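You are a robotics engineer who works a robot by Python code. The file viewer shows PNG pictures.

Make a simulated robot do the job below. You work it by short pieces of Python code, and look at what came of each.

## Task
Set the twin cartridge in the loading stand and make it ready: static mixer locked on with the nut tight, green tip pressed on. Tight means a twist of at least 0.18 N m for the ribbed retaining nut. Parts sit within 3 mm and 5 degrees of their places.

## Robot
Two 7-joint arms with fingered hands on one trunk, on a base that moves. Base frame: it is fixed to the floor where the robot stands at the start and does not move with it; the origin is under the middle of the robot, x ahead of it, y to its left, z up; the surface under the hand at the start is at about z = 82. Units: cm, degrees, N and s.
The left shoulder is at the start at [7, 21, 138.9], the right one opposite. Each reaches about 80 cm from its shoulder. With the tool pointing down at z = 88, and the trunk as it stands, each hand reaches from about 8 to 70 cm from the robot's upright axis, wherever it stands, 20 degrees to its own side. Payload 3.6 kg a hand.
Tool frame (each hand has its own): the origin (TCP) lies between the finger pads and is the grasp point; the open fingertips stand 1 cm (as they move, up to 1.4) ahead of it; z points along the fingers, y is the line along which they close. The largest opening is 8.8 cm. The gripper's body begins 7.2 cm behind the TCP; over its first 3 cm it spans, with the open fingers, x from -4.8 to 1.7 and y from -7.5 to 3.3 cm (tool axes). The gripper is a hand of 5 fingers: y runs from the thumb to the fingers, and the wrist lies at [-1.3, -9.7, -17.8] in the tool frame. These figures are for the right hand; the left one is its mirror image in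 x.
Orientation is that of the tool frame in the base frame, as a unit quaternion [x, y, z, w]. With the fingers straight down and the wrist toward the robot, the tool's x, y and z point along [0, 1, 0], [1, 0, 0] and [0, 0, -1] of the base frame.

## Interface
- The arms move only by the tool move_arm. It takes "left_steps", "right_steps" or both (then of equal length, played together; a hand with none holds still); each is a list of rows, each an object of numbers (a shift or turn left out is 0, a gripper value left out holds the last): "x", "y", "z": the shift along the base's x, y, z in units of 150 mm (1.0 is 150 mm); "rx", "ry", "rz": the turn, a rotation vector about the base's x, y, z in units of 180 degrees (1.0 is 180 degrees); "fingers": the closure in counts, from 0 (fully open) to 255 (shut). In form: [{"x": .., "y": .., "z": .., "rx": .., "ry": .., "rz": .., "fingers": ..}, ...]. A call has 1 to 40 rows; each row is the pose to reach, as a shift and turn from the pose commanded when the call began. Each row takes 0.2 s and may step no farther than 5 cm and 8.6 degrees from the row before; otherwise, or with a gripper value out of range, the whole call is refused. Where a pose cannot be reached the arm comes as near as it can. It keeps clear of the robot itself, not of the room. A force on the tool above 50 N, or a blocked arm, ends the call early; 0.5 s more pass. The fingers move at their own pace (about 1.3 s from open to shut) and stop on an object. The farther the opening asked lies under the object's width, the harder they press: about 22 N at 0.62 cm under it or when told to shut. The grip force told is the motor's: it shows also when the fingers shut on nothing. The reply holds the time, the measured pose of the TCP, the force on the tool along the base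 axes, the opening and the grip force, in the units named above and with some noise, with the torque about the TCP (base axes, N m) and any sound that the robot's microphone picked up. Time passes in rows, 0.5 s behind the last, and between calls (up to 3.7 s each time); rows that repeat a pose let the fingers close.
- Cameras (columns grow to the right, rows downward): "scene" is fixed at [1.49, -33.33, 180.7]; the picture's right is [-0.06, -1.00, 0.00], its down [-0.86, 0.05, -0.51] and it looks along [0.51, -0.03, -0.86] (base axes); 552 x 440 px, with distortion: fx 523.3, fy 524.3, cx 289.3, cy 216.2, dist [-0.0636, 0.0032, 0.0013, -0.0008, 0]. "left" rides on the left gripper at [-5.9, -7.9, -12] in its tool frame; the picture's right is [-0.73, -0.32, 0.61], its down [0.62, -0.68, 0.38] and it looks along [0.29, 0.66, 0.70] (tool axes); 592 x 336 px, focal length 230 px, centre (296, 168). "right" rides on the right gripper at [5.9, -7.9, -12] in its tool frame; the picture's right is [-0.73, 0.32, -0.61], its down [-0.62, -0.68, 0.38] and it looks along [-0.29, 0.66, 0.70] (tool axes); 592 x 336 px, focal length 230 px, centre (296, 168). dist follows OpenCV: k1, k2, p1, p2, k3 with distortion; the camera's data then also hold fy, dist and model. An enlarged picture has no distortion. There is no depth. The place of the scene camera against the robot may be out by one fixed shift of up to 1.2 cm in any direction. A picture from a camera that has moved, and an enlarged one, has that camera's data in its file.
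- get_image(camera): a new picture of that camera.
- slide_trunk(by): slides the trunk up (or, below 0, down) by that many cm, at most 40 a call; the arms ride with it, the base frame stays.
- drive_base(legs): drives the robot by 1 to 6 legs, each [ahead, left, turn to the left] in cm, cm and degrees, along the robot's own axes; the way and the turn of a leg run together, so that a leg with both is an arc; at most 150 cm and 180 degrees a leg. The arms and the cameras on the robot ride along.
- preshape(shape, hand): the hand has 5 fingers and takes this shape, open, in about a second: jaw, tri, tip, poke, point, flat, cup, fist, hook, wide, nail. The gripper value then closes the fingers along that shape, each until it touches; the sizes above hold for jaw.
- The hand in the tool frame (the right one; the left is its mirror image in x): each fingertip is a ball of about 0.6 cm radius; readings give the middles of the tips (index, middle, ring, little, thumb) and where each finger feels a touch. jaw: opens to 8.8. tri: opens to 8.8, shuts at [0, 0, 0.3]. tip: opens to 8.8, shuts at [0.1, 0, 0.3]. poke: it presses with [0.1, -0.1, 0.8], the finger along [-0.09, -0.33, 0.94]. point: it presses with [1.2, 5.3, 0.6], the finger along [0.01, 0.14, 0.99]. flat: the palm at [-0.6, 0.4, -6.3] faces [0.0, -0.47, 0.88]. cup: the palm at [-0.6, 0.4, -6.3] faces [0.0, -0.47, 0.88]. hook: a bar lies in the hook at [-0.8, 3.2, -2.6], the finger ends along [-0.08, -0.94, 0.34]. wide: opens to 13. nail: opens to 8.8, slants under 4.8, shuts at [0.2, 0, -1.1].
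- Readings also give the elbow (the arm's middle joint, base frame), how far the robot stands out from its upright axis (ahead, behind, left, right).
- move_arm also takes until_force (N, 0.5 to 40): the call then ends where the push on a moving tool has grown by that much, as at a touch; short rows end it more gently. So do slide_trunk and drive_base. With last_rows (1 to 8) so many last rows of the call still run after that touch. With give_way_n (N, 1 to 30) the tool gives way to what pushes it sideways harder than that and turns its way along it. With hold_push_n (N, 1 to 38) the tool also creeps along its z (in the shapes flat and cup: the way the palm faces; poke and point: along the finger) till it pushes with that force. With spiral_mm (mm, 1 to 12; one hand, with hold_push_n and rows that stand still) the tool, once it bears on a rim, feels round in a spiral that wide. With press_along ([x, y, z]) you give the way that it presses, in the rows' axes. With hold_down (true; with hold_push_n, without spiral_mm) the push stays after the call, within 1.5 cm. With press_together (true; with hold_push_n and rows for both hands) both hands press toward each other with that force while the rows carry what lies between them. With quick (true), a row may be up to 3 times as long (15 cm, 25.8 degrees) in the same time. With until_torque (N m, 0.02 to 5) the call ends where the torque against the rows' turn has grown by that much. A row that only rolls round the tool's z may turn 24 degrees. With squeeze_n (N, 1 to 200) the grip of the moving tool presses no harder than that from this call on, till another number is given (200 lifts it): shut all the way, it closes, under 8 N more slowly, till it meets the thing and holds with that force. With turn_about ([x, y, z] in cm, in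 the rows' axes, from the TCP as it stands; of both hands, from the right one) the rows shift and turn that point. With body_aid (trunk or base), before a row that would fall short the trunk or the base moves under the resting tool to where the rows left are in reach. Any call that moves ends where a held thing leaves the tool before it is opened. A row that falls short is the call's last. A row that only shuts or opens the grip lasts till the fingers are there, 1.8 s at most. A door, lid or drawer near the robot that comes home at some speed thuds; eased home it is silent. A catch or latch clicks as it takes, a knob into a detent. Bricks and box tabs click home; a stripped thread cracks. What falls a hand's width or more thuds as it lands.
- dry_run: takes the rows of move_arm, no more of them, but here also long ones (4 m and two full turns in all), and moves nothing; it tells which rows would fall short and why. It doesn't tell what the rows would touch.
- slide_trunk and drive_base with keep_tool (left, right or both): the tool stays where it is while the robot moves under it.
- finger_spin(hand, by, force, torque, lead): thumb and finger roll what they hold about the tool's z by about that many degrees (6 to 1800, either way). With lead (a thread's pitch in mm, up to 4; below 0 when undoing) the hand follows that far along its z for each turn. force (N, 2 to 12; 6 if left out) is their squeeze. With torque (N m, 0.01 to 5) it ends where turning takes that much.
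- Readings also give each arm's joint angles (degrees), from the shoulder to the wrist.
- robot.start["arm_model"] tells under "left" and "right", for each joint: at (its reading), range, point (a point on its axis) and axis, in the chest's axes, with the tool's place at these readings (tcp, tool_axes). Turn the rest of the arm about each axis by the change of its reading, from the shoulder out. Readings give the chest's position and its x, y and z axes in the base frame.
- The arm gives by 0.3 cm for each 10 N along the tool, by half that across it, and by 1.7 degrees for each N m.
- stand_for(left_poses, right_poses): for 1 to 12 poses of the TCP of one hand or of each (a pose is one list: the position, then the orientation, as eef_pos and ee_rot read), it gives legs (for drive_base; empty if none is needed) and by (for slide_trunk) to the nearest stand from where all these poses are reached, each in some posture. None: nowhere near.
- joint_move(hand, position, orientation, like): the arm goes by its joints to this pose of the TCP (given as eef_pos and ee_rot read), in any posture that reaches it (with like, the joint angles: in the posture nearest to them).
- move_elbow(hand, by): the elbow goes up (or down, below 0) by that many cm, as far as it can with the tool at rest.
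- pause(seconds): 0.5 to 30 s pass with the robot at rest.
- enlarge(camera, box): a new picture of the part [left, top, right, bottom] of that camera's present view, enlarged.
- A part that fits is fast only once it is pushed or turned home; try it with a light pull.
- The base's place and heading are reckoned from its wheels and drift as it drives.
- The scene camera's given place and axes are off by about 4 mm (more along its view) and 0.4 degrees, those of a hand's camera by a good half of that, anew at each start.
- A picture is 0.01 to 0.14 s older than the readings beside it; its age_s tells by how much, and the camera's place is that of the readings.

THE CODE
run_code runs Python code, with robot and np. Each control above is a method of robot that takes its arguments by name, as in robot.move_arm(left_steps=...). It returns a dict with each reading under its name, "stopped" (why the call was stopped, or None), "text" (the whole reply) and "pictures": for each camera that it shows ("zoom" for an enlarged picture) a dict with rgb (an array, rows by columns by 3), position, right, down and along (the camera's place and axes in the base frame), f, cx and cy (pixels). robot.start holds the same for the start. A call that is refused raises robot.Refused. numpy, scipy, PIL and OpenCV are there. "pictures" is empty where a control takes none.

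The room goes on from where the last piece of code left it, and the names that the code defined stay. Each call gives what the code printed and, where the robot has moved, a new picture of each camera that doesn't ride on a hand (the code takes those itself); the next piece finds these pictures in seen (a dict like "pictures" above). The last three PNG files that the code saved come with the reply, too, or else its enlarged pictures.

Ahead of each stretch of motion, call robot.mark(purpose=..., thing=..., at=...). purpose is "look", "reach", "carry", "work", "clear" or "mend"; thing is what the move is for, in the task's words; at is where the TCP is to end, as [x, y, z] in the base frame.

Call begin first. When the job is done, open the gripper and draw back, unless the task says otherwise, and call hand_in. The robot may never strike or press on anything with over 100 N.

Request:
begin()

```text
The code runs in /workdir/runs/start0.
time_s: 0.0
left_eef_pos: [53.47, -2.36, 103.93]
left_ee_rot: [0.707, 0.708, 0.0, -0.001]
left_wrist_force: [-0.3, -0.1, 0.0]
left_torque: [-0.02, 0.0, -0.01]
left_gripper_width: 8.77
left_finger_force: 0.0
left_shape: jaw
left_fingertips: [[-0.5, 4.91, 0.22], [0.87, 5.01, 0.32], [2.29, 5.06, 0.0], [3.54, 4.81, -1.62], [-0.06, -5.03, 0.07]]
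left_joint angles: [60.7, 15.5, -84.7, 91.3, 25.5, -79.3, 79.3]
left_elbow: [33.46, 26.32, 124.36]
right_eef_pos: [35.22, -44.66, 106.6]
right_ee_rot: [0.707, 0.707, 0.0, -0.002]
right_wrist_force: [-0.5, -0.1, -0.3]
right_torque: [-0.01, 0.0, -0.01]
right_gripper_width: 8.74
right_finger_force: 0.1
right_shape: jaw
right_fingertips: [[0.42, 4.96, 0.21], [-0.89, 4.97, 0.33], [-2.29, 5.03, -0.01], [-3.54, 4.83, -1.61], [0.01, -4.97, 0.13]]
right_joint angles: [-35.2, 42.7, 36.6, 122.3, 54.1, -65.0, -0.6]
right_elbow: [-3.62, -42.82, 120.14]
trunk travel left (down, up): [-92.5, 1.5]
robot x, y, heading: [-0.0, 0.19, -0.1]
stands out: [59.9, 26.7, 32.3, 51.9]
chest position: [0.27, -0.13, 138.9]
chest axes: [[1.0, 0.0, -0.0019], [0.0, 1.0, 0.0014], [0.0019, -0.0014, 1.0]]
at 0 s; pictures: scene
```

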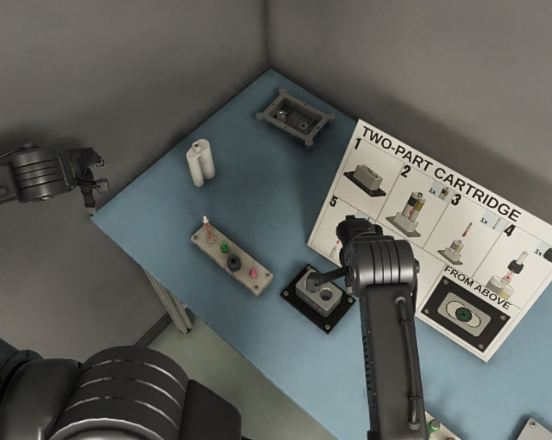

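```python
from PIL import Image
import json
print(robot.start.keys())
print(robot.start["arm_model"])
def save(p,name):
    Image.fromarray(np.asarray(p['rgb']).astype(np.uint8)).save(name)
def info(p):
    return {k:(np.round(v,4).tolist() if k!='rgb' and not isinstance(v,str) else None) for k,v in p.items() if k!='rgb'}
r=robot.enlarge(camera='scene',box=[300,110,552,370]); print(r['text']); save(r['pictures']['zoom'],'a.png')
r=robot.get_image(camera='left'); print(r['text']); save(r['pictures']['left'],'b.png'); print(info(r['pictures']['left']))
r=robot.get_image(camera='right'); save(r['pictures']['right'],'c.png'); print(info(r['pictures']['right']))
```

```text
dict_keys(['stopped', 'text', 'time_s', 'left_eef_pos', 'left_ee_rot', 'left_wrist_force', 'left_torque', 'left_gripper_width', 'left_finger_force', 'left_shape', 'left_fingertips', 'left_joint angles', 'left_elbow', 'right_eef_pos', 'right_ee_rot', 'right_wrist_force', 'right_torque', 'right_gripper_width', 'right_finger_force', 'right_shape', 'right_fingertips', 'right_joint angles', 'right_elbow', 'trunk travel left (down, up)', 'robot x, y, heading', 'stands out', 'chest position', 'chest axes', 'pictures', 'arm_model'])
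{'left': {'at': [60.7, 15.49, -84.67, 91.27, 25.46, -79.28, 79.3], 'range': [[-66.0, 170.0], [-23.0, 147.0], [-147.0, 147.0], [2.0, 144.0], [-164.0, 164.0], [-81.0, 81.0], [-172.0, 172.0]], 'point': [[6.74, 14.43, 0.01], [6.74, 21.22, 0.0], [14.48, 23.67, -4.33], [33.36, 26.6, -14.57], [38.23, 18.32, -16.29], [43.36, -0.8, -17.01], [46.68, -0.8, -21.4]], 'axis': [[0.0, -1.0, 0.0014], [0.4878, 0.0012, 0.873], [-0.8413, -0.2664, 0.4704], [-0.464, -0.0908, -0.8812], [-0.2588, 0.9652, 0.0368], [-0.7831, -0.1873, -0.593], [-0.6038, 0.0004, 0.7972]], 'slides': [False, False, False, False, False, False, False], 'tcp': [53.09, -2.07, -34.77], 'tool_axes': [[-0.0011, 1.0, -0.0013], [1.0, 0.0011, 0.0025], [0.0025, -0.0013, -1.0]]}, 'right': {'at': [-35.2, 42.69, 36.61, 122.25, 54.06, -65.0, -0.57], 'range': [[-66.0, 170.0], [-23.0, 147.0], [-147.0, 147.0], [2.0, 144.0], [-164.0, 164.0], [-81.0, 81.0], [-172.0, 172.0]], 'point': [[6.74, -14.04, 0.05], [6.74, -20.84, 0.06], [2.85, -27.08, -5.47], [-3.63, -42.94, -18.74], [5.82, -45.37, -18.46], [25.18, -45.54, -14.29], [28.5, -45.55, -18.68]], 'axis': [[0.0, -1.0, 0.0014], [-0.8182, 0.0008, 0.5749], [-0.4226, -0.6789, -0.6005], [-0.175, -0.5889, 0.789], [0.9776, -0.0086, 0.2105], [-0.0079, -1.0, -0.0042], [0.6039, -0.0014, -0.797]], 'slides': [False, False, False, False, False, False, False], 'tcp': [34.91, -44.31, -32.05], 'tool_axes': [[-0.0001, 1.0, -0.0018], [1.0, 0.0001, 0.0026], [0.0026, -0.0018, -1.0]]}}
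1.67 times; it has an f, cx and cy of its own
taken
{'position': [45.56, -8.26, 116.0], 'right': [-0.322, -0.7254, -0.6083], 'down': [-0.6823, 0.6233, -0.3821], 'along': [0.6563, 0.2921, -0.6957], 'f': 229.8, 'cx': 296.0, 'cy': 168.0, 'age_s': 0.029}
{'position': [27.41, -38.69, 118.66], 'right': [0.3244, -0.7255, 0.6069], 'down': [-0.6811, -0.6244, -0.3824], 'along': [0.6564, -0.2894, -0.6967], 'f': 229.8, 'cx': 296.0, 'cy': 168.0, 'age_s': 0.035}
at 0 s; pictures: a.png, b.png, c.png
```

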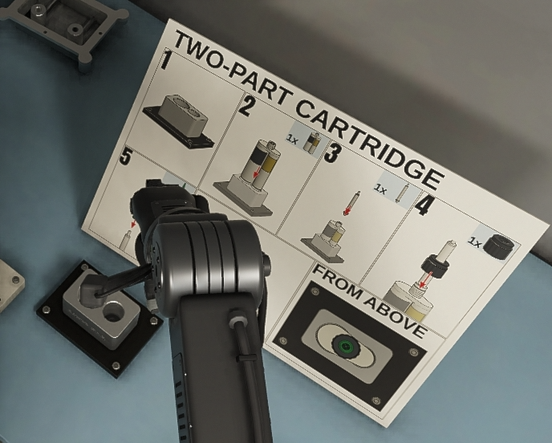

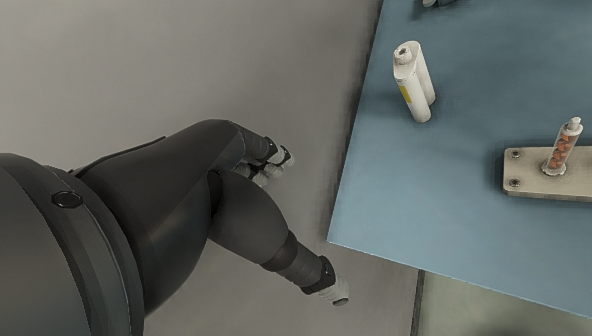

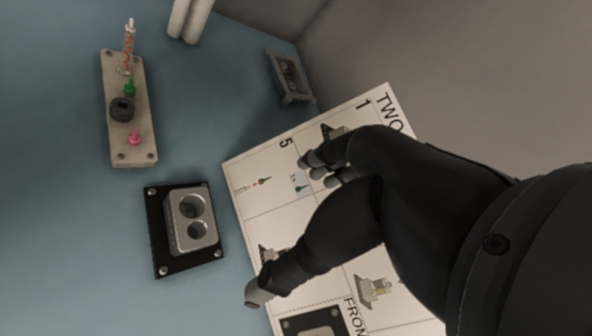

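```python
Z={}
def zoom(cam,box,name):
    r=robot.enlarge(camera=cam,box=box); p=r['pictures']['zoom']; save(p,name); Z[name]=p; print(name,r['text'],p['rgb'].shape,info(p)); return p
zoom('scene',[180,200,290,305],'a.png')
zoom('scene',[165,125,240,195],'b.png')
zoom('scene',[275,255,365,340],'c.png')
```

```text
a.png 4.21 times; it has an f, cx and cy of its own (443, 552, 3) {'position': [1.49, -33.33, 180.7], 'right': [-0.0562, -0.9984, 0.0], 'down': [-0.8608, 0.0484, -0.5067], 'along': [0.5059, -0.0285, -0.8621], 'f': 2202.9, 'cx': 505.4, 'cy': 68.4, 'age_s': 0.109}
b.png 6.28 times; it has an f, cx and cy of its own (443, 552, 3) {'position': [1.49, -33.33, 180.7], 'right': [-0.0562, -0.9984, 0.0], 'down': [-0.8608, 0.0484, -0.5067], 'along': [0.5059, -0.0285, -0.8621], 'f': 3288.0, 'cx': 823.5, 'cy': 575.6, 'age_s': 0.109}
c.png 5.19 times; it has an f, cx and cy of its own (443, 552, 3) {'position': [1.49, -33.33, 180.7], 'right': [-0.0562, -0.9984, 0.0], 'down': [-0.8608, 0.0484, -0.5067], 'along': [0.5059, -0.0285, -0.8621], 'f': 2714.9, 'cx': 115.8, 'cy': -201.0, 'age_s': 0.109}
at 0 s; pictures: a.png, b.png, c.png
```

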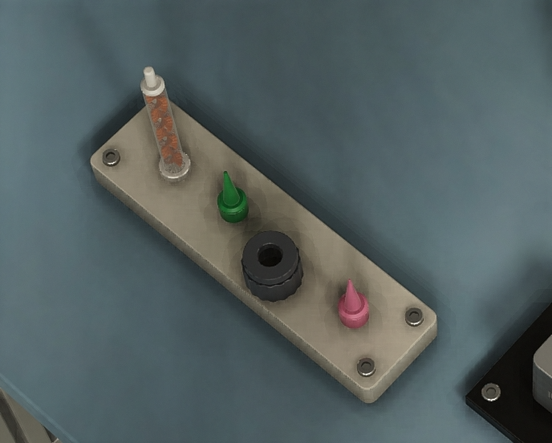

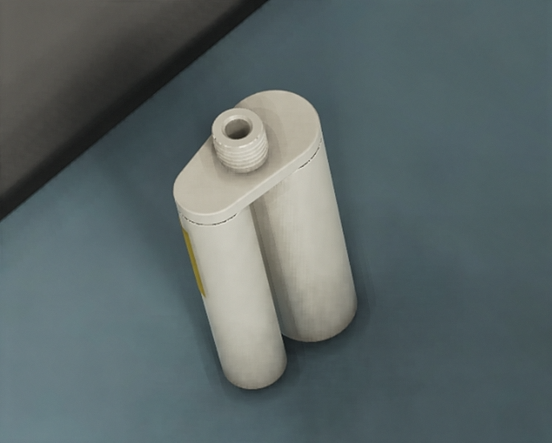

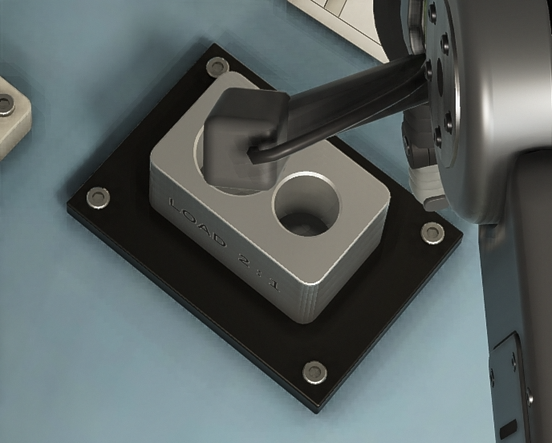

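```python
zoom('scene',[375,160,465,250],'a.png')
zoom('scene',[430,190,552,310],'b.png')
zoom('scene',[410,260,520,365],'c.png')
```

```text
a.png 4.89 times; it has an f, cx and cy of its own (443, 552, 3) {'position': [1.49, -33.33, 180.7], 'right': [-0.0562, -0.9984, 0.0], 'down': [-0.8608, 0.0484, -0.5067], 'along': [0.5059, -0.0285, -0.8621], 'f': 2558.4, 'cx': -367.6, 'cy': 276.9, 'age_s': 0.109}
b.png 3.63 times; it has an f, cx and cy of its own (443, 552, 3) {'position': [1.49, -33.33, 180.7], 'right': [-0.0562, -0.9984, 0.0], 'down': [-0.8608, 0.0484, -0.5067], 'along': [0.5059, -0.0285, -0.8621], 'f': 1899.7, 'cx': -467.1, 'cy': 97.2, 'age_s': 0.109}
c.png 4.13 times; it has an f, cx and cy of its own (443, 552, 3) {'position': [1.49, -33.33, 180.7], 'right': [-0.0562, -0.9984, 0.0], 'down': [-0.8608, 0.0484, -0.5067], 'along': [0.5059, -0.0285, -0.8621], 'f': 2161.8, 'cx': -460.0, 'cy': -181.3, 'age_s': 0.109}
at 0 s; pictures: a.png, b.png, c.png
```

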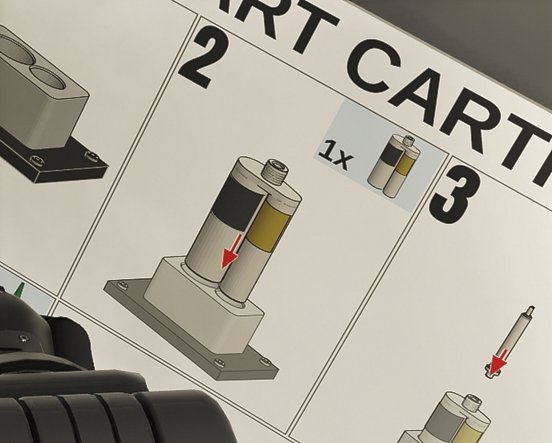

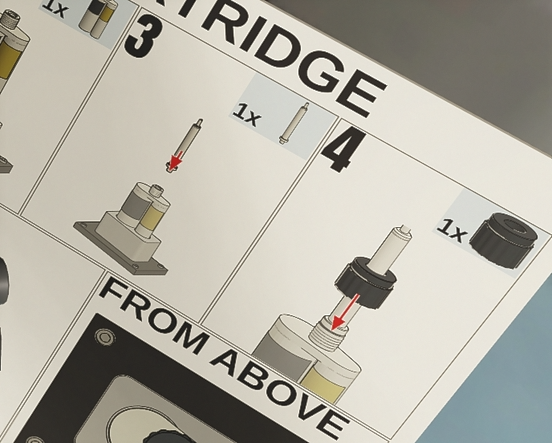

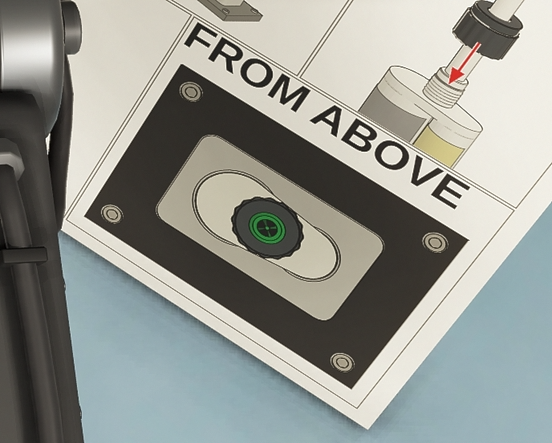

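```python
zoom('left',[370,25,470,135],'l1.png')
zoom('left',[490,105,592,210],'l2.png')
zoom('right',[70,5,190,175],'r1.png')
```

```text
l1.png 3.05 times; it has an f, cx and cy of its own (336, 592, 3) {'position': [45.56, -8.26, 116.0], 'right': [-0.322, -0.7254, -0.6083], 'down': [-0.6823, 0.6233, -0.3821], 'along': [0.6563, 0.2921, -0.6957], 'f': 701.9, 'cx': -82.8, 'cy': 436.8, 'age_s': 0.029}
l2.png 3.20 times; it has an f, cx and cy of its own (336, 592, 3) {'position': [45.56, -8.26, 116.0], 'right': [-0.322, -0.7254, -0.6083], 'down': [-0.6823, 0.6233, -0.3821], 'along': [0.6563, 0.2921, -0.6957], 'f': 735.4, 'cx': -355.2, 'cy': 201.6, 'age_s': 0.029}
r1.png 1.98 times; it has an f, cx and cy of its own (336, 592, 3) {'position': [27.41, -38.69, 118.66], 'right': [0.3244, -0.7255, 0.6069], 'down': [-0.6811, -0.6244, -0.3824], 'along': [0.6564, -0.2894, -0.6967], 'f': 454.2, 'cx': 585.0, 'cy': 322.2, 'age_s': 0.035}
at 0 s; pictures: l1.png, l2.png, r1.png
```

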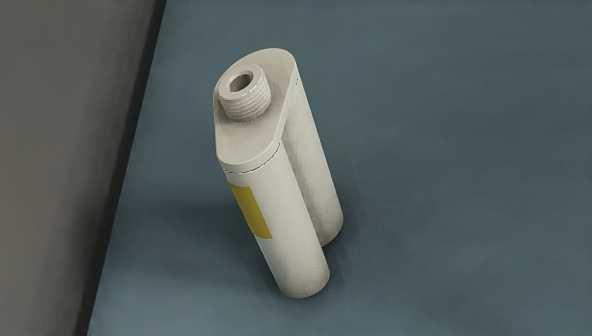

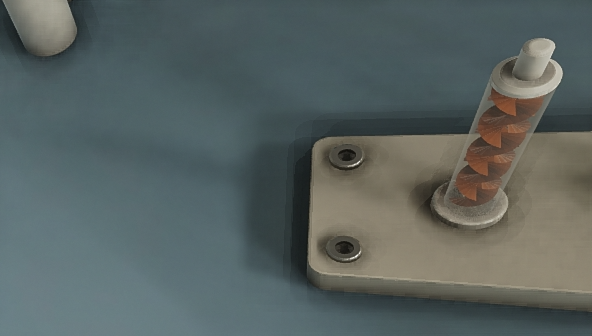

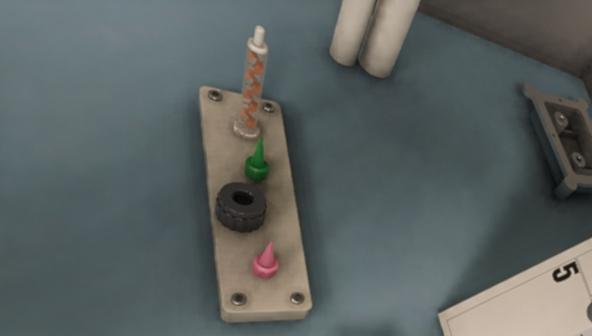

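```python
zoom('right',[130,170,240,285],'r2.png')
zoom('right',[220,130,340,230],'r3.png')
zoom('right',[95,10,165,130],'r4.png')
```

```text
r2.png 2.92 times; it has an f, cx and cy of its own (336, 592, 3) {'position': [27.41, -38.69, 118.66], 'right': [0.3244, -0.7255, 0.6069], 'down': [-0.6811, -0.6244, -0.3824], 'along': [0.6564, -0.2894, -0.6967], 'f': 671.4, 'cx': 620.3, 'cy': -5.8, 'age_s': 0.035}
r3.png 3.36 times; it has an f, cx and cy of its own (336, 592, 3) {'position': [27.41, -38.69, 118.66], 'right': [0.3244, -0.7255, 0.6069], 'down': [-0.6811, -0.6244, -0.3824], 'along': [0.6564, -0.2894, -0.6967], 'f': 772.1, 'cx': 349.8, 'cy': 127.7, 'age_s': 0.035}
r4.png 2.80 times; it has an f, cx and cy of its own (336, 592, 3) {'position': [27.41, -38.69, 118.66], 'right': [0.3244, -0.7255, 0.6069], 'down': [-0.6811, -0.6244, -0.3824], 'along': [0.6564, -0.2894, -0.6967], 'f': 643.4, 'cx': 760.8, 'cy': 442.4, 'age_s': 0.035}
at 0 s; pictures: r2.png, r3.png, r4.png
```

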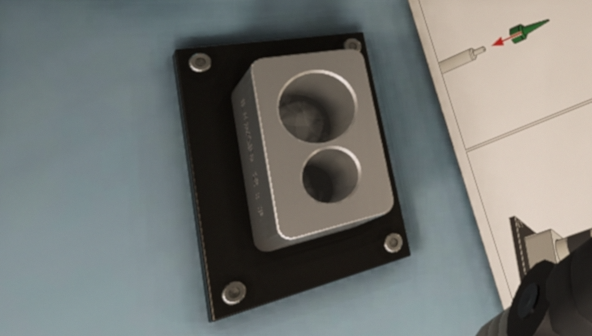

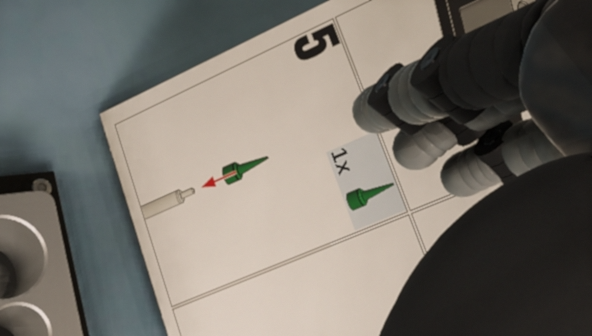

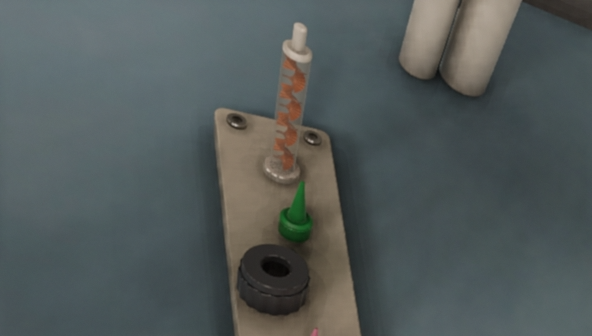

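```python
zoom('scene',[190,208,240,258],'s1.png')
zoom('scene',[213,235,268,285],'s2.png')
zoom('scene',[410,400,552,440],'s3.png')
```

```text
s1.png 8.85 times; it has an f, cx and cy of its own (443, 552, 3) {'position': [1.49, -33.33, 180.7], 'right': [-0.0562, -0.9984, 0.0], 'down': [-0.8608, 0.0484, -0.5067], 'along': [0.5059, -0.0285, -0.8621], 'f': 4631.8, 'cx': 934.4, 'cy': 73.1, 'age_s': 0.109}
s2.png 8.87 times; it has an f, cx and cy of its own (443, 552, 3) {'position': [1.49, -33.33, 180.7], 'right': [-0.0562, -0.9984, 0.0], 'down': [-0.8608, 0.0484, -0.5067], 'along': [0.5059, -0.0285, -0.8621], 'f': 4639.9, 'cx': 709.2, 'cy': -166.7, 'age_s': 0.109}
s3.png 3.72 times; it has an f, cx and cy of its own (443, 552, 3) {'position': [1.49, -33.33, 180.7], 'right': [-0.0562, -0.9984, 0.0], 'down': [-0.8608, 0.0484, -0.5067], 'along': [0.5059, -0.0285, -0.8621], 'f': 1945.8, 'cx': -454.1, 'cy': -450.3, 'age_s': 0.109}
at 0 s; pictures: s1.png, s2.png, s3.png
```

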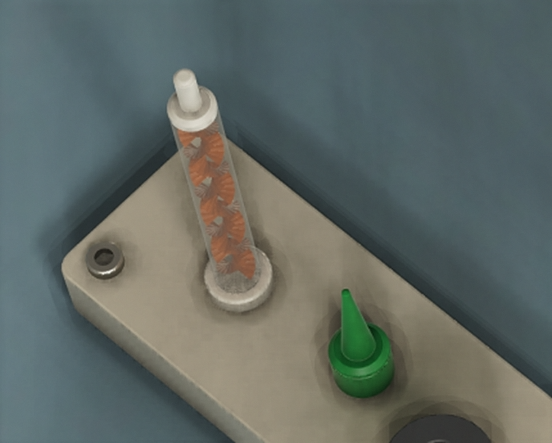

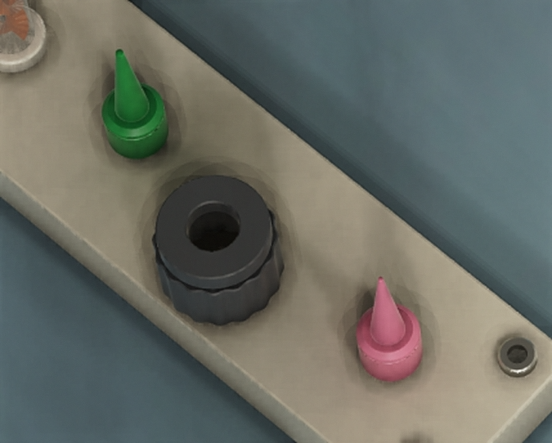

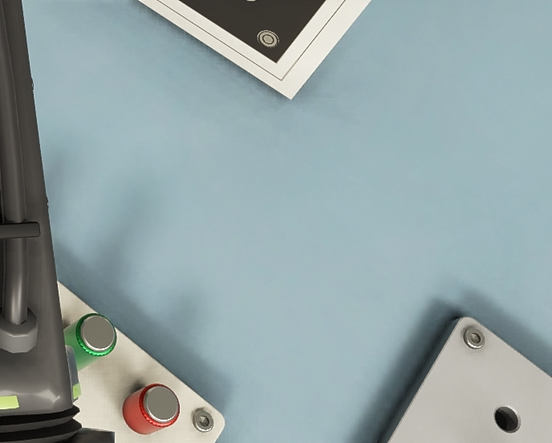

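```python
zoom('scene',[165,125,240,195],'sc.png')
zoom('scene',[275,255,365,340],'ss.png')
zoom('scene',[180,200,290,305],'st.png')
def ray(p,u,v):
    d=np.array(p['along'])+np.array(p['right'])*(u-p['cx'])/p['f']+np.array(p['down'])*(v-p['cy'])/p['f']
    return np.array(p['position'],float),d/np.linalg.norm(d)
def proj(p,X):
    d=np.array(X,float)-np.array(p['position']); z=d@np.array(p['along'])
    return np.array([p['cx']+p['f']*(d@np.array(p['right']))/z,p['cy']+p['f']*(d@np.array(p['down']))/z])
def tri(obs):
    A=np.zeros((3,3));b=np.zeros(3);R_=[]
    for n,u,v in obs:
        o,d=ray(Z[n] if isinstance(n,str) else n,u,v);M=np.eye(3)-np.outer(d,d);A+=M;b+=M@o;R_.append((o,M))
    X=np.linalg.solve(A,b)
    return np.round(X,2),[np.round(M@(X-o),2).tolist() for o,M in R_]
def onz(n,u,v,z):
    o,d=ray(Z[n] if isinstance(n,str) else n,u,v);return o+d*(z-o[2])/d[2]
OBS={'mixtop':[('s1.png',184,76),('l2.png',538,46),('r4.png',300,27)],
'mixfl':[('s1.png',238,275),('l2.png',470,203),('r4.png',282,167)],
'green':[('s1.png',345,291),('r4.png',303,182)],
'nut':[('s2.png',214,226),('r4.png',274,265)],
'pink':[('s2.png',381,278),('r1.png',271,241)],
'cart':[('sc.png',237,127),('l1.png',241,80)],
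'scr1':[('s1.png',105,258),('l2.png',344,246),('r4.png',236,120)],
'scr2':[('l2.png',346,154),('r4.png',312,137)],
'scr3':[('st.png',366,366),('r1.png',238,298)],
'scr4':[('st.png',414,316),('r1.png',297,297)],
'ss1':[('ss.png',98,197),('r2.png',200,62)],
'ss2':[('ss.png',314,371),('r2.png',234,292)],
'ss3':[('ss.png',432,232),('r2.png',394,242)],
'ss4':[('ss.png',217,66),('r2.png',353,45)],
'hsmall':[('ss.png',306,204),('r2.png',331,174)],
}
for k,o in OBS.items(): print(k,*tri(o))
for k in ['mixtop','mixfl','scr1']: print(k,'hands',*tri(OBS[k][1:]))
```

```text
sc.png 6.28 times; it has an f, cx and cy of its own (443, 552, 3) {'position': [1.49, -33.33, 180.7], 'right': [-0.0562, -0.9984, 0.0], 'down': [-0.8608, 0.0484, -0.5067], 'along': [0.5059, -0.0285, -0.8621], 'f': 3288.0, 'cx': 823.5, 'cy': 575.6, 'age_s': 0.109}
ss.png 5.19 times; it has an f, cx and cy of its own (443, 552, 3) {'position': [1.49, -33.33, 180.7], 'right': [-0.0562, -0.9984, 0.0], 'down': [-0.8608, 0.0484, -0.5067], 'along': [0.5059, -0.0285, -0.8621], 'f': 2714.9, 'cx': 115.8, 'cy': -201.0, 'age_s': 0.109}
st.png 4.21 times; it has an f, cx and cy of its own (443, 552, 3) {'position': [1.49, -33.33, 180.7], 'right': [-0.0562, -0.9984, 0.0], 'down': [-0.8608, 0.0484, -0.5067], 'along': [0.5059, -0.0285, -0.8621], 'f': 2202.9, 'cx': 505.4, 'cy': 68.4, 'age_s': 0.109}
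mixtop [ 52.73 -20.18  93.39] [[-0.6, -0.28, -0.4], [0.32, 0.13, 0.03], [0.28, 0.15, 0.38]]
mixfl [ 52.66 -20.19  84.26] [[-0.64, -0.3, -0.39], [0.33, 0.07, 0.04], [0.31, 0.23, 0.34]]
green [ 51.98 -22.31  85.2 ] [[-0.36, 0.18, -0.17], [0.36, -0.18, 0.17]]
nut [ 47.86 -24.43  83.87] [[-0.49, 0.13, -0.23], [0.49, -0.13, 0.23]]
pink [ 45.84 -28.31  84.93] [[-0.49, 0.11, -0.22], [0.49, -0.11, 0.22]]
cart [ 69.58 -18.04  94.67] [[-0.36, -0.17, -0.32], [0.36, 0.17, 0.32]]
scr1 [ 53.43 -17.01  84.03] [[-0.62, -0.29, -0.39], [0.25, 0.13, 0.02], [0.37, 0.15, 0.36]]
scr2 [ 55.64 -19.57  83.65] [[-0.09, 0.05, -0.04], [0.09, -0.05, 0.04]]
scr3 [ 42.22 -29.09  82.56] [[-0.62, -0.09, -0.27], [0.62, 0.09, 0.27]]
scr4 [ 45.69 -31.29  80.47] [[-0.57, 0.04, -0.25], [0.57, -0.04, 0.25]]
ss1 [ 39.94 -35.19  84.28] [[-0.59, -0.34, -0.24], [0.59, 0.34, 0.24]]
ss2 [ 31.21 -41.93  90.93] [[0.02, -0.15, 0.02], [-0.02, 0.15, -0.02]]
ss3 [ 35.29 -46.01  91.88] [[-0.25, 0.21, -0.13], [0.25, -0.21, 0.13]]
ss4 [ 65.66 -42.6   40.99] [[-0.04, 0.07, -0.02], [0.04, -0.07, 0.02]]
hsmall [ 32.19 -40.79 103.57] [[-0.02, 0.05, -0.01], [0.02, -0.05, 0.01]]
mixtop hands [ 52.43 -20.41  93.12] [[-0.05, 0.02, -0.03], [0.05, -0.02, 0.03]]
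mixfl hands [ 52.4  -20.39  83.85] [[-0.01, 0.01, -0.0], [0.01, -0.01, 0.0]]
scr1 hands [ 53.17 -17.18  83.66] [[-0.08, 0.05, -0.03], [0.08, -0.05, 0.03]]
at 0 s; pictures: sc.png, ss.png, st.png
```

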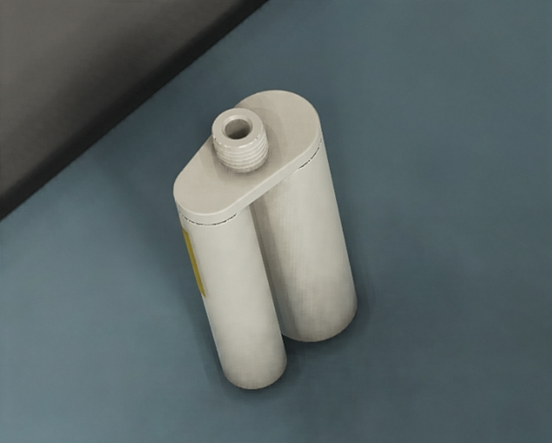

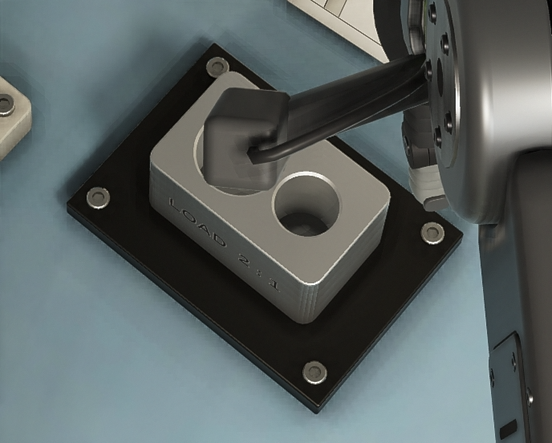

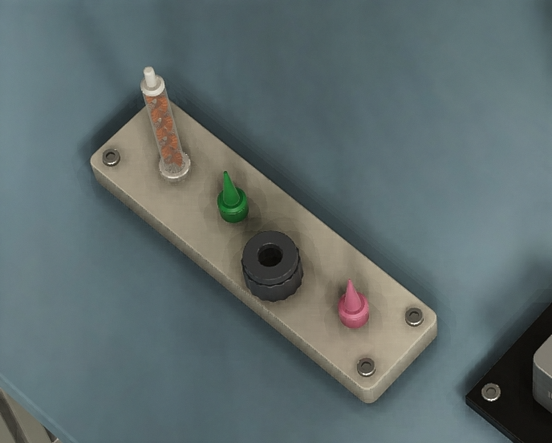

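```python
zoom('scene',[250,60,370,160],'sb.png')
zoom('right',[255,35,400,125],'rb.png')
zoom('left',[385,0,485,56],'lb.png')
```

```text
sb.png 4.38 times; it has an f, cx and cy of its own (443, 552, 3) {'position': [1.49, -33.33, 180.7], 'right': [-0.0562, -0.9984, 0.0], 'down': [-0.8608, 0.0484, -0.5067], 'along': [0.5059, -0.0285, -0.8621], 'f': 2292.0, 'cx': 184.0, 'cy': 689.0, 'age_s': 0.109}
rb.png 3.73 times; it has an f, cx and cy of its own (336, 592, 3) {'position': [27.41, -38.69, 118.66], 'right': [0.3244, -0.7255, 0.6069], 'down': [-0.6811, -0.6244, -0.3824], 'along': [0.6564, -0.2894, -0.6967], 'f': 857.9, 'cx': 178.4, 'cy': 496.5, 'age_s': 0.035}
lb.png 5.92 times; it has an f, cx and cy of its own (336, 592, 3) {'position': [45.56, -8.26, 116.0], 'right': [-0.322, -0.7254, -0.6083], 'down': [-0.6823, 0.6233, -0.3821], 'along': [0.6563, 0.2921, -0.6957], 'f': 1360.4, 'cx': -526.9, 'cy': 994.6, 'age_s': 0.029}
at 0 s; pictures: sb.png, rb.png, lb.png
```

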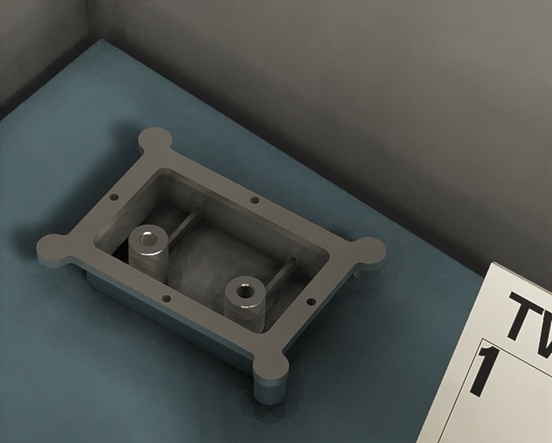

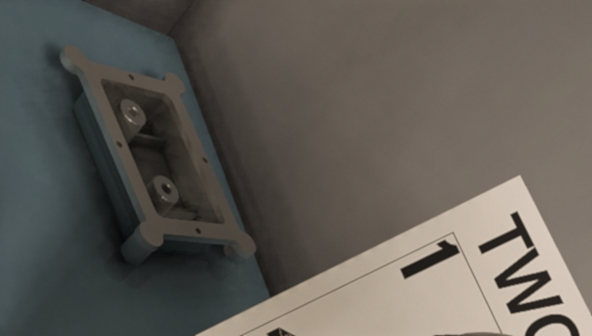

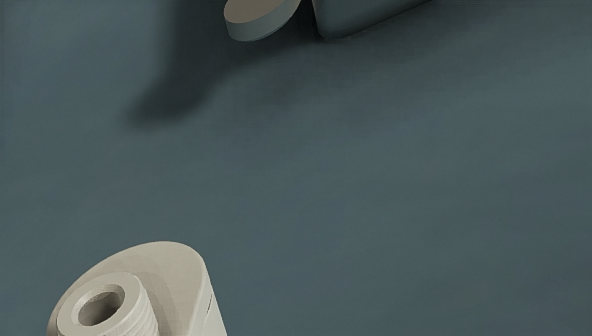

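```python
zoom('scene',[55,135,145,235],'sh.png')
zoom('left',[230,130,430,320],'lh.png')
zoom('right',[150,0,250,56],'rc.png')
```

```text
sh.png 4.37 times; it has an f, cx and cy of its own (443, 552, 3) {'position': [1.49, -33.33, 180.7], 'right': [-0.0562, -0.9984, 0.0], 'down': [-0.8608, 0.0484, -0.5067], 'along': [0.5059, -0.0285, -0.8621], 'f': 2288.1, 'cx': 1112.0, 'cy': 360.2, 'age_s': 0.109}
lh.png 1.77 times; it has an f, cx and cy of its own (336, 592, 3) {'position': [45.56, -8.26, 116.0], 'right': [-0.322, -0.7254, -0.6083], 'down': [-0.6823, 0.6233, -0.3821], 'along': [0.6563, 0.2921, -0.6957], 'f': 406.4, 'cx': 235.9, 'cy': 67.2, 'age_s': 0.029}
rc.png 5.92 times; it has an f, cx and cy of its own (336, 592, 3) {'position': [27.41, -38.69, 118.66], 'right': [0.3244, -0.7255, 0.6069], 'down': [-0.6811, -0.6244, -0.3824], 'along': [0.6564, -0.2894, -0.6967], 'f': 1360.4, 'cx': 864.3, 'cy': 994.6, 'age_s': 0.035}
at 0 s; pictures: sh.png, lh.png, rc.png
```

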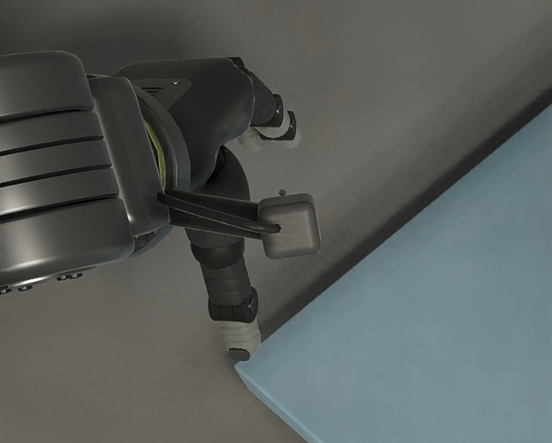

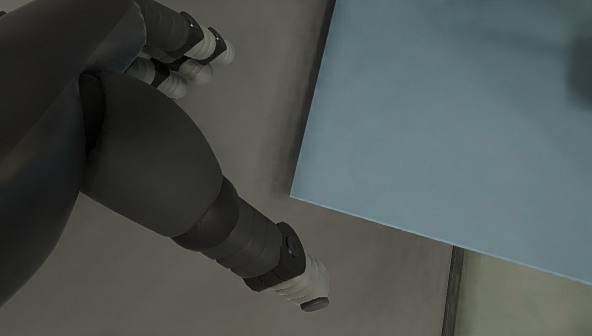

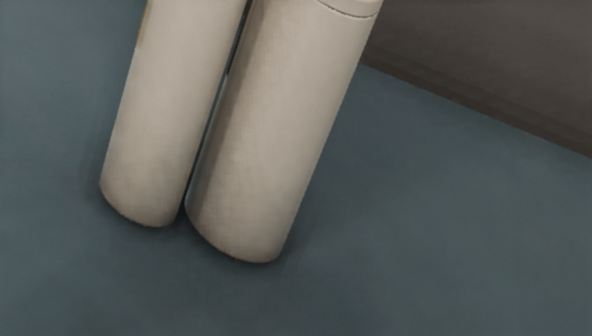

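```python
from scipy.spatial.transform import Rotation as Rot
from scipy.optimize import least_squares
from PIL import ImageDraw
import cv2
CAMOF={}
for n,p in Z.items():
    pos=np.array(p['position']); CAMOF[n]='scene' if pos[2]>170 else ('left' if pos[1]>-20 else 'right')
def zoom(cam,box,name,show=True):
    r=robot.enlarge(camera=cam,box=[int(round(b)) for b in box]); p=r['pictures']['zoom']; Z[name]=p; CAMOF[name]=cam
    if show: save(p,name)
    return p
def camR(p):
    M=np.array([p['right'],p['down'],p['along']],float).T
    U,_,Vt=np.linalg.svd(M); return U@Vt
CAL={c:np.zeros(6) for c in ['scene','left','right']}
def cpose(n,cal=None):
    cal=cal or CAL
    p=Z[n];R=camR(p);c=cal[CAMOF[n]]
    return np.array(p['position'])+R@c[:3], R@Rot.from_rotvec(np.radians(c[3:])).as_matrix()
def cproj(n,X,cal=None):
    o,R=cpose(n,cal);p=Z[n];d=(np.atleast_2d(X)-o)@R
    uv=np.stack([p['cx']+p['f']*d[:,0]/d[:,2],p['cy']+p['f']*d[:,1]/d[:,2]],1)
    return uv if np.ndim(X)>1 else uv[0]
def cray(n,u,v,cal=None):
    o,R=cpose(n,cal);p=Z[n];d=R@np.array([(u-p['cx'])/p['f'],(v-p['cy'])/p['f'],1]);return o,d/np.linalg.norm(d)
def conz(n,u,v,z):
    o,d=cray(n,u,v);return o+d*(z-o[2])/d[2]
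OBS.update({'corner':[('sh.png',236,365),('lh.png',290,196)],
'farcorner':[('sb.png',101,39),('rb.png',172,38)],
'b1':[('sb.png',148,239),('rb.png',132,112)],'b2':[('sb.png',245,291),('rb.png',165,189)],
'ear':[('sb.png',53,247),('rb.png',70,57),('lb.png',251,6)],
'sheetTL':[('sb.png',491,263),('rb.png',520,176)],
'sheetBL':[('r3.png',100,112),('a0',307,243)]})
OBS.pop('sheetBL')
OBS['cart'].append(('lb.png',101,305))
keys=list(OBS)
def solveBA(OBS,extra=None,verbose=True):
    keys=list(OBS)
    X0=[]
    for k in keys:
        X=tri(OBS[k])[0]
        if not 80<X[2]<125 or k.startswith('ss') or k=='hsmall': X=onz(*OBS[k][-1],83 if k!='hsmall' else 86)
        X0.append(X)
    x0=np.concatenate([np.zeros(18),np.ravel(X0)])
    def un(x): return {c:x[6*i:6*i+6] for i,c in enumerate(['scene','left','right'])},{k:x[18+3*i:21+3*i] for i,k in enumerate(keys)}
    def res(x):
        cal,P=un(x);r=[cal['scene'][:3]/0.8,cal['scene'][3:]/0.3,cal['left'][:3]/0.15,cal['left'][3:]/0.2,cal['right'][:3]/0.15,cal['right'][3:]/0.2]
        for k in keys:
            for n,u,v in OBS[k]:
                s=max(1.2,0.25*Z[n]['f']/(523 if CAMOF[n]=='scene' else 230))
                r.append((cproj(n,P[k],cal)-[u,v])/s)
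        if extra: r.append(np.array(extra(P)))
        return np.concatenate(r)
    s=least_squares(res,x0,loss='soft_l1',f_scale=2)
    cal,P=un(s.x)
    cov=np.linalg.inv(s.jac.T@s.jac);sd=np.sqrt(np.diag(cov))
    if verbose:
        print('cost',s.cost,{c:np.round(v,2).tolist() for c,v in cal.items()})
        for i,k in enumerate(keys): print(k,np.round(P[k],2),'sd',np.round(sd[18+3*i:21+3*i],2),[np.round(cproj(n,P[k],cal)-[u,v],1).tolist() for n,u,v in OBS[k]])
    return cal,P
def extra(P):
    r=[(P['scr%d'%i][2]-P['scr1'][2])/0.02 for i in (2,3,4)]+[(P['ss%d'%i][2]-P['ss1'][2])/0.02 for i in (2,3,4)]
    r+=list((P['mixtop'][:2]-P['mixfl'][:2])/0.05)+[(P['corner'][2]-P['farcorner'][2])/0.05,(P['green'][2]-P['pink'][2])/0.05]
    r+=[(P['ss1'][2]-P['corner'][2]-0.8)/0.3,(P['hsmall'][2]-P['ss1'][2]-3.5)/1.0,(P['b1'][2]-P['b2'][2])/0.5]
    return r
cal,P=solveBA(OBS,extra); CAL.update(cal)
```

```text
cost 10.347273485861928 {'scene': [0.62, 0.75, -0.57, -0.16, 0.01, 0.23], 'left': [0.05, -0.06, 0.02, -0.16, 0.0, -0.05], 'right': [-0.05, -0.05, -0.04, 0.21, 0.21, 0.04]}
mixtop [ 52.44 -20.37  93.3 ] sd [0.16 0.14 0.2 ] [[-1.1, 1.1], [0.2, -0.0], [0.2, -0.1]]
mixfl [ 52.4  -20.37  84.06] sd [0.17 0.14 0.26] [[0.4, 0.4], [-0.5, -1.5], [-1.3, 0.6]]
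green [ 49.92 -23.31  87.71] sd [0.19 0.15 0.29] [[0.7, -0.6], [-0.5, -0.0]]
nut [ 46.08 -25.29  86.31] sd [0.19 0.15 0.34] [[-0.1, 0.4], [0.2, -0.2]]
pink [ 43.93 -29.07  87.71] sd [0.17 0.14 0.3 ] [[-0.6, -0.4], [0.1, 0.7]]
cart [ 69.56 -18.34  93.96] sd [0.27 0.15 0.23] [[0.2, 0.5], [0.0, 0.7], [-0.3, -0.7]]
scr1 [ 53.17 -17.18  83.91] sd [0.17 0.15 0.26] [[-0.3, -1.0], [0.2, 0.7], [0.6, -0.1]]
scr2 [ 55.63 -19.55  83.91] sd [0.19 0.15 0.26] [[0.1, 0.4], [0.5, -0.3]]
scr3 [ 41.17 -29.54  83.91] sd [0.14 0.15 0.27] [[-0.2, 0.0], [0.2, 0.2]]
scr4 [ 43.61 -31.91  83.91] sd [0.15 0.15 0.27] [[-0.2, -0.2], [0.0, 0.4]]
ss1 [ 39.88 -35.38  83.08] sd [0.16 0.16 0.37] [[-0.0, -0.1], [-0.0, 0.1]]
ss2 [ 32.51 -43.    83.08] sd [0.15 0.19 0.37] [[0.0, 0.2], [0.0, -0.1]]
ss3 [ 37.69 -48.03  83.08] sd [0.16 0.22 0.37] [[0.4, -0.2], [-0.5, -0.0]]
ss4 [ 45.11 -40.39  83.08] sd [0.19 0.18 0.37] [[0.2, -0.5], [-0.5, 0.3]]
hsmall [ 37.66 -42.98  86.73] sd [0.29 0.2  0.76] [[0.0, 0.1], [0.1, -0.1]]
corner [60.42  6.5  82.17] sd [0.27 0.28 0.39] [[-0.0, -0.2], [0.3, 0.3]]
farcorner [103.21 -34.9   82.16] sd [0.59 0.23 0.39] [[0.2, 0.0], [-0.1, -0.3]]
b1 [ 84.86 -36.8   85.1 ] sd [0.46 0.2  0.37] [[0.2, -0.1], [-0.2, -0.1]]
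b2 [ 80.91 -41.83  85.06] sd [0.43 0.22 0.38] [[0.3, 0.0], [-0.2, -0.2]]
ear [ 84.78 -31.53  84.87] sd [0.39 0.19 0.31] [[-1.0, 0.3], [3.0, 0.0], [0.3, 0.5]]
sheetTL [ 62.11 -50.08 108.47] sd [0.25 0.21 0.17] [[0.6, 0.2], [-0.3, -0.5]]
at 0 s; pictures: none, as the robot has not moved
```

```python
def circ(c,r,n=72,a0=0,a1=360):
    a=np.radians(np.linspace(a0,a1,n)); return np.stack([c[0]+r*np.cos(a),c[1]+r*np.sin(a),np.full(n,c[2])],1)
def overlay(n,curves,out,scale=2,box=None,col=(255,0,0)):
    im=np.asarray(Z[n]['rgb']).astype(np.uint8)
    x0,y0=0,0
    if box is not None: x0,y0=box[:2]; im=im[box[1]:box[3],box[0]:box[2]]
    im=Image.fromarray(im).resize((im.shape[1]*scale,im.shape[0]*scale),Image.BICUBIC); d=ImageDraw.Draw(im)
    for c in curves:
        uv=(cproj(n,np.atleast_2d(c))-[x0,y0]+0.5)*scale-0.5
        for u,v in uv: d.ellipse([u-0.8,v-0.8,u+0.8,v+0.8],fill=col)
    im.save(out)
def circres(n,pts,c,r,cal=None):
    # image distance of pts from the projected horizontal circle
    out=[]
    uv=cproj(n,circ(c,r,361),cal)
    for q in pts:
        d=np.linalg.norm(uv-q,axis=1);i=min(np.argmin(d),359);t=uv[i+1]-uv[i];t/=np.linalg.norm(t)
        e=q-uv[i];out.append(e[0]*t[1]-e[1]*t[0])
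    return np.array(out)
def silres(n,pts,c,r,cal=None):
    out=[]
    for u,v in pts:
        o,d=cray(n,u,v,cal);nn=np.array([-d[1],d[0]]);nn/=np.linalg.norm(nn)
        dist=abs((np.array(c[:2])-o[:2])@nn);rng=np.linalg.norm(np.array(c[:2])-o[:2])/np.linalg.norm(d[:2])
        out.append((dist-r)*Z[n]['f']/rng)
    return np.array(out)
zoom('left',[385,35,445,91],'lc1.png');zoom('left',[395,75,455,131],'lc2.png')
Image.fromarray(Z['sc.png']['rgb'][70:410,150:380]).resize((690,1020),Image.BICUBIC).save('sc3.png')
```

```text
at 0 s; pictures: lc1.png, lc2.png, sc3.png
```

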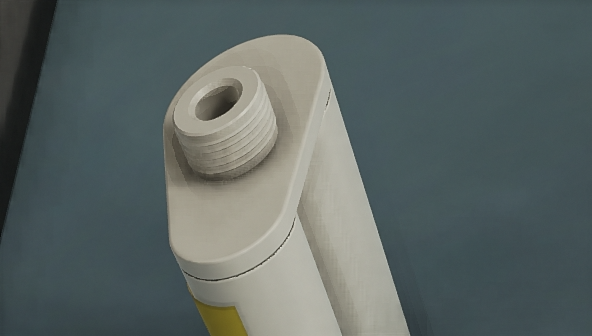

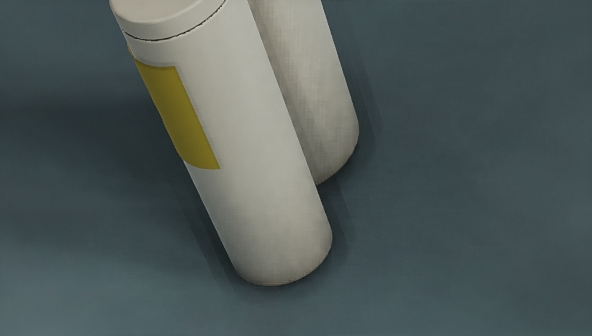

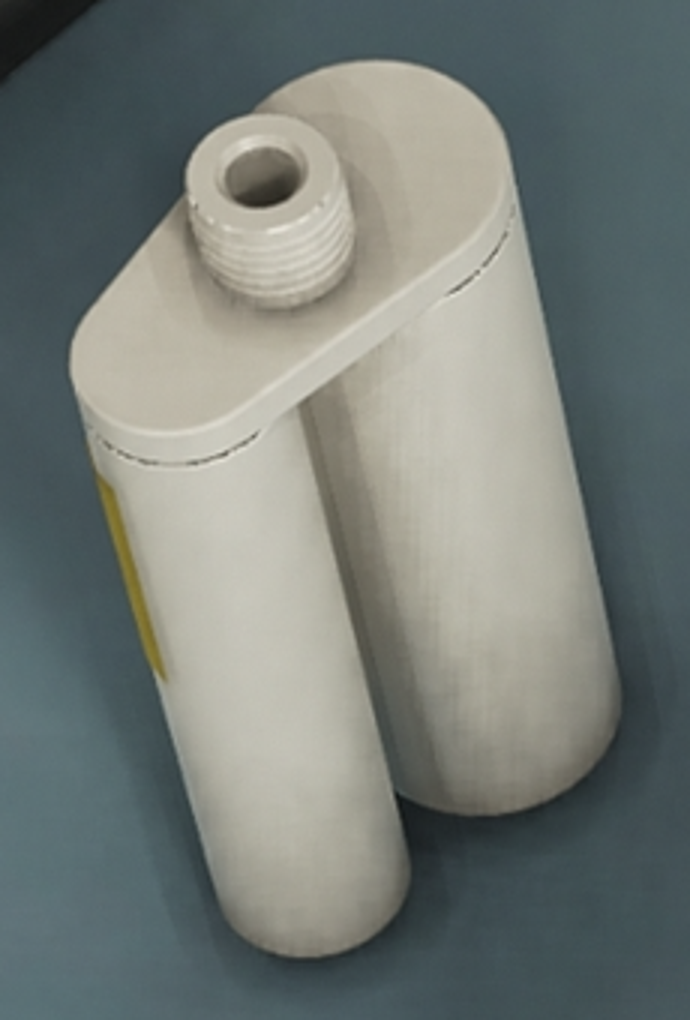

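```python
def s3(pts): return [((u+0.5)/3-0.5+150,(v+0.5)/3-0.5+70) for u,v in pts]
ZT=82.15
def cmodel(x):
    x0,y0,psi,a,b,R1,R2,zc,zn,rn,zb=x
    e=np.array([np.cos(np.radians(psi)),np.sin(np.radians(psi))]);c=np.array([x0,y0])
    return c,c+a*e,c-b*e,R1,R2,zc,zn,rn,zb
def cres(x):
    c,L,S,R1,R2,zc,zn,rn,zb=cmodel(x)
    r=[circres('sc.png',s3([(290,86),(330,66),(380,59),(440,72),(490,114)]),[*L,zc],R1),
       circres('sc.png',s3([(71,350),(82,322)]),[*S,zc],R2),
       circres('sc.png',s3([(420,803),(490,815),(560,796),(610,748)]),[*L,zb],R1),
       circres('sc.png',s3([(240,937),(300,958),(360,944),(402,903)]),[*S,zb],R2),
       circres('sc.png',s3([(200,145),(260,113),(320,132)]),[*c,zn],rn),
       silres('sc.png',s3([(540,305),(612,655)]),L,R1),silres('sc.png',s3([(165,700),(212,880),(400,805),(405,835)]),S,R2),
       circres('lc1.png',[(240,43),(283,34),(310,42),(200,68),(172,101)],[*L,zc],R1),
       circres('lc1.png',[(180,257),(210,264),(250,250)],[*S,zc],R2),
       circres('lc1.png',[(178,105),(200,77),(235,65),(253,69)],[*c,zn],rn),
       silres('lc1.png',[(345,125),(405,320)],L,R1),
       circres('lc2.png',[(245,280),(272,286),(305,275),(328,254)],[*S,zb],R2),
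       circres('lc2.png',[(330,178),(352,155)],[*L,zb],R1),
       silres('lc2.png',[(190,175),(225,252),(322,200)],S,R2),silres('lc2.png',[(325,12),(354,105)],L,R1),
       circres('rc.png',[(110,205),(135,222),(160,227)],[*S,zb],R2),circres('rc.png',[(200,236),(230,257),(262,263)],[*L,zb],R1),
       silres('rc.png',[(103,170),(128,75)],S,R2),silres('rc.png',[(290,232),(355,73)],L,R1),
       (cproj('sc.png',[*c,zn])-s3([(262,170)])[0]),(cproj('lc1.png',[*c,zn])-[217,101])]
    return np.concatenate(r)
s=least_squares(cres,[69.56,-18.34,-45,1.2,1.7,1.6,1.2,92.5,94,0.9,82.15],loss='soft_l1');print(np.round(s.x,2));print(np.round(s.fun,1));CX=s.x
c,L,S,R1,R2,zc,zn,rn,zb=cmodel(CX)
cur=[circ([*L,zc],R1),circ([*S,zc],R2),circ([*L,zb],R1),circ([*S,zb],R2),circ([*c,zn],rn),circ([*c,zc],rn),circ([*c,zn],0.42)]
overlay('sc.png',cur,'a.png');overlay('l1.png',cur,'b.png');overlay('rc.png',cur,'c.png')
```

```text
[ 69.63 -18.33 -41.02   1.38   1.77   1.62   1.17  92.48  93.9    0.83
  82.04]
[ 1.1 -0.  -0.2  0.2  1.3  0.4  0.6  0.3  0.5  0.1  0.4 -1.1 -0.2  0.5
  1.   0.1 -0.1  0.5 -0.9 -1.9 -0.5  0.9  0.2 -0.6 -1.3 -0.5  1.5 -0.6
  0.   0.4 -0.4 -0.2  1.  -1.7 -0.5  0.  -0.2 -0.3 -0.3 -0.3  0.7 -0.5
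 -0.5 -0.7  0.3  1.1  0.9  0.3  0.5  0.7  0.3 -0.3  0.1 -0.5 -0.1 -2.
 -1.4  2.1  2.2  0.2  0.7 -0.6 -1.3]
at 0 s; pictures: a.png, b.png, c.png
```

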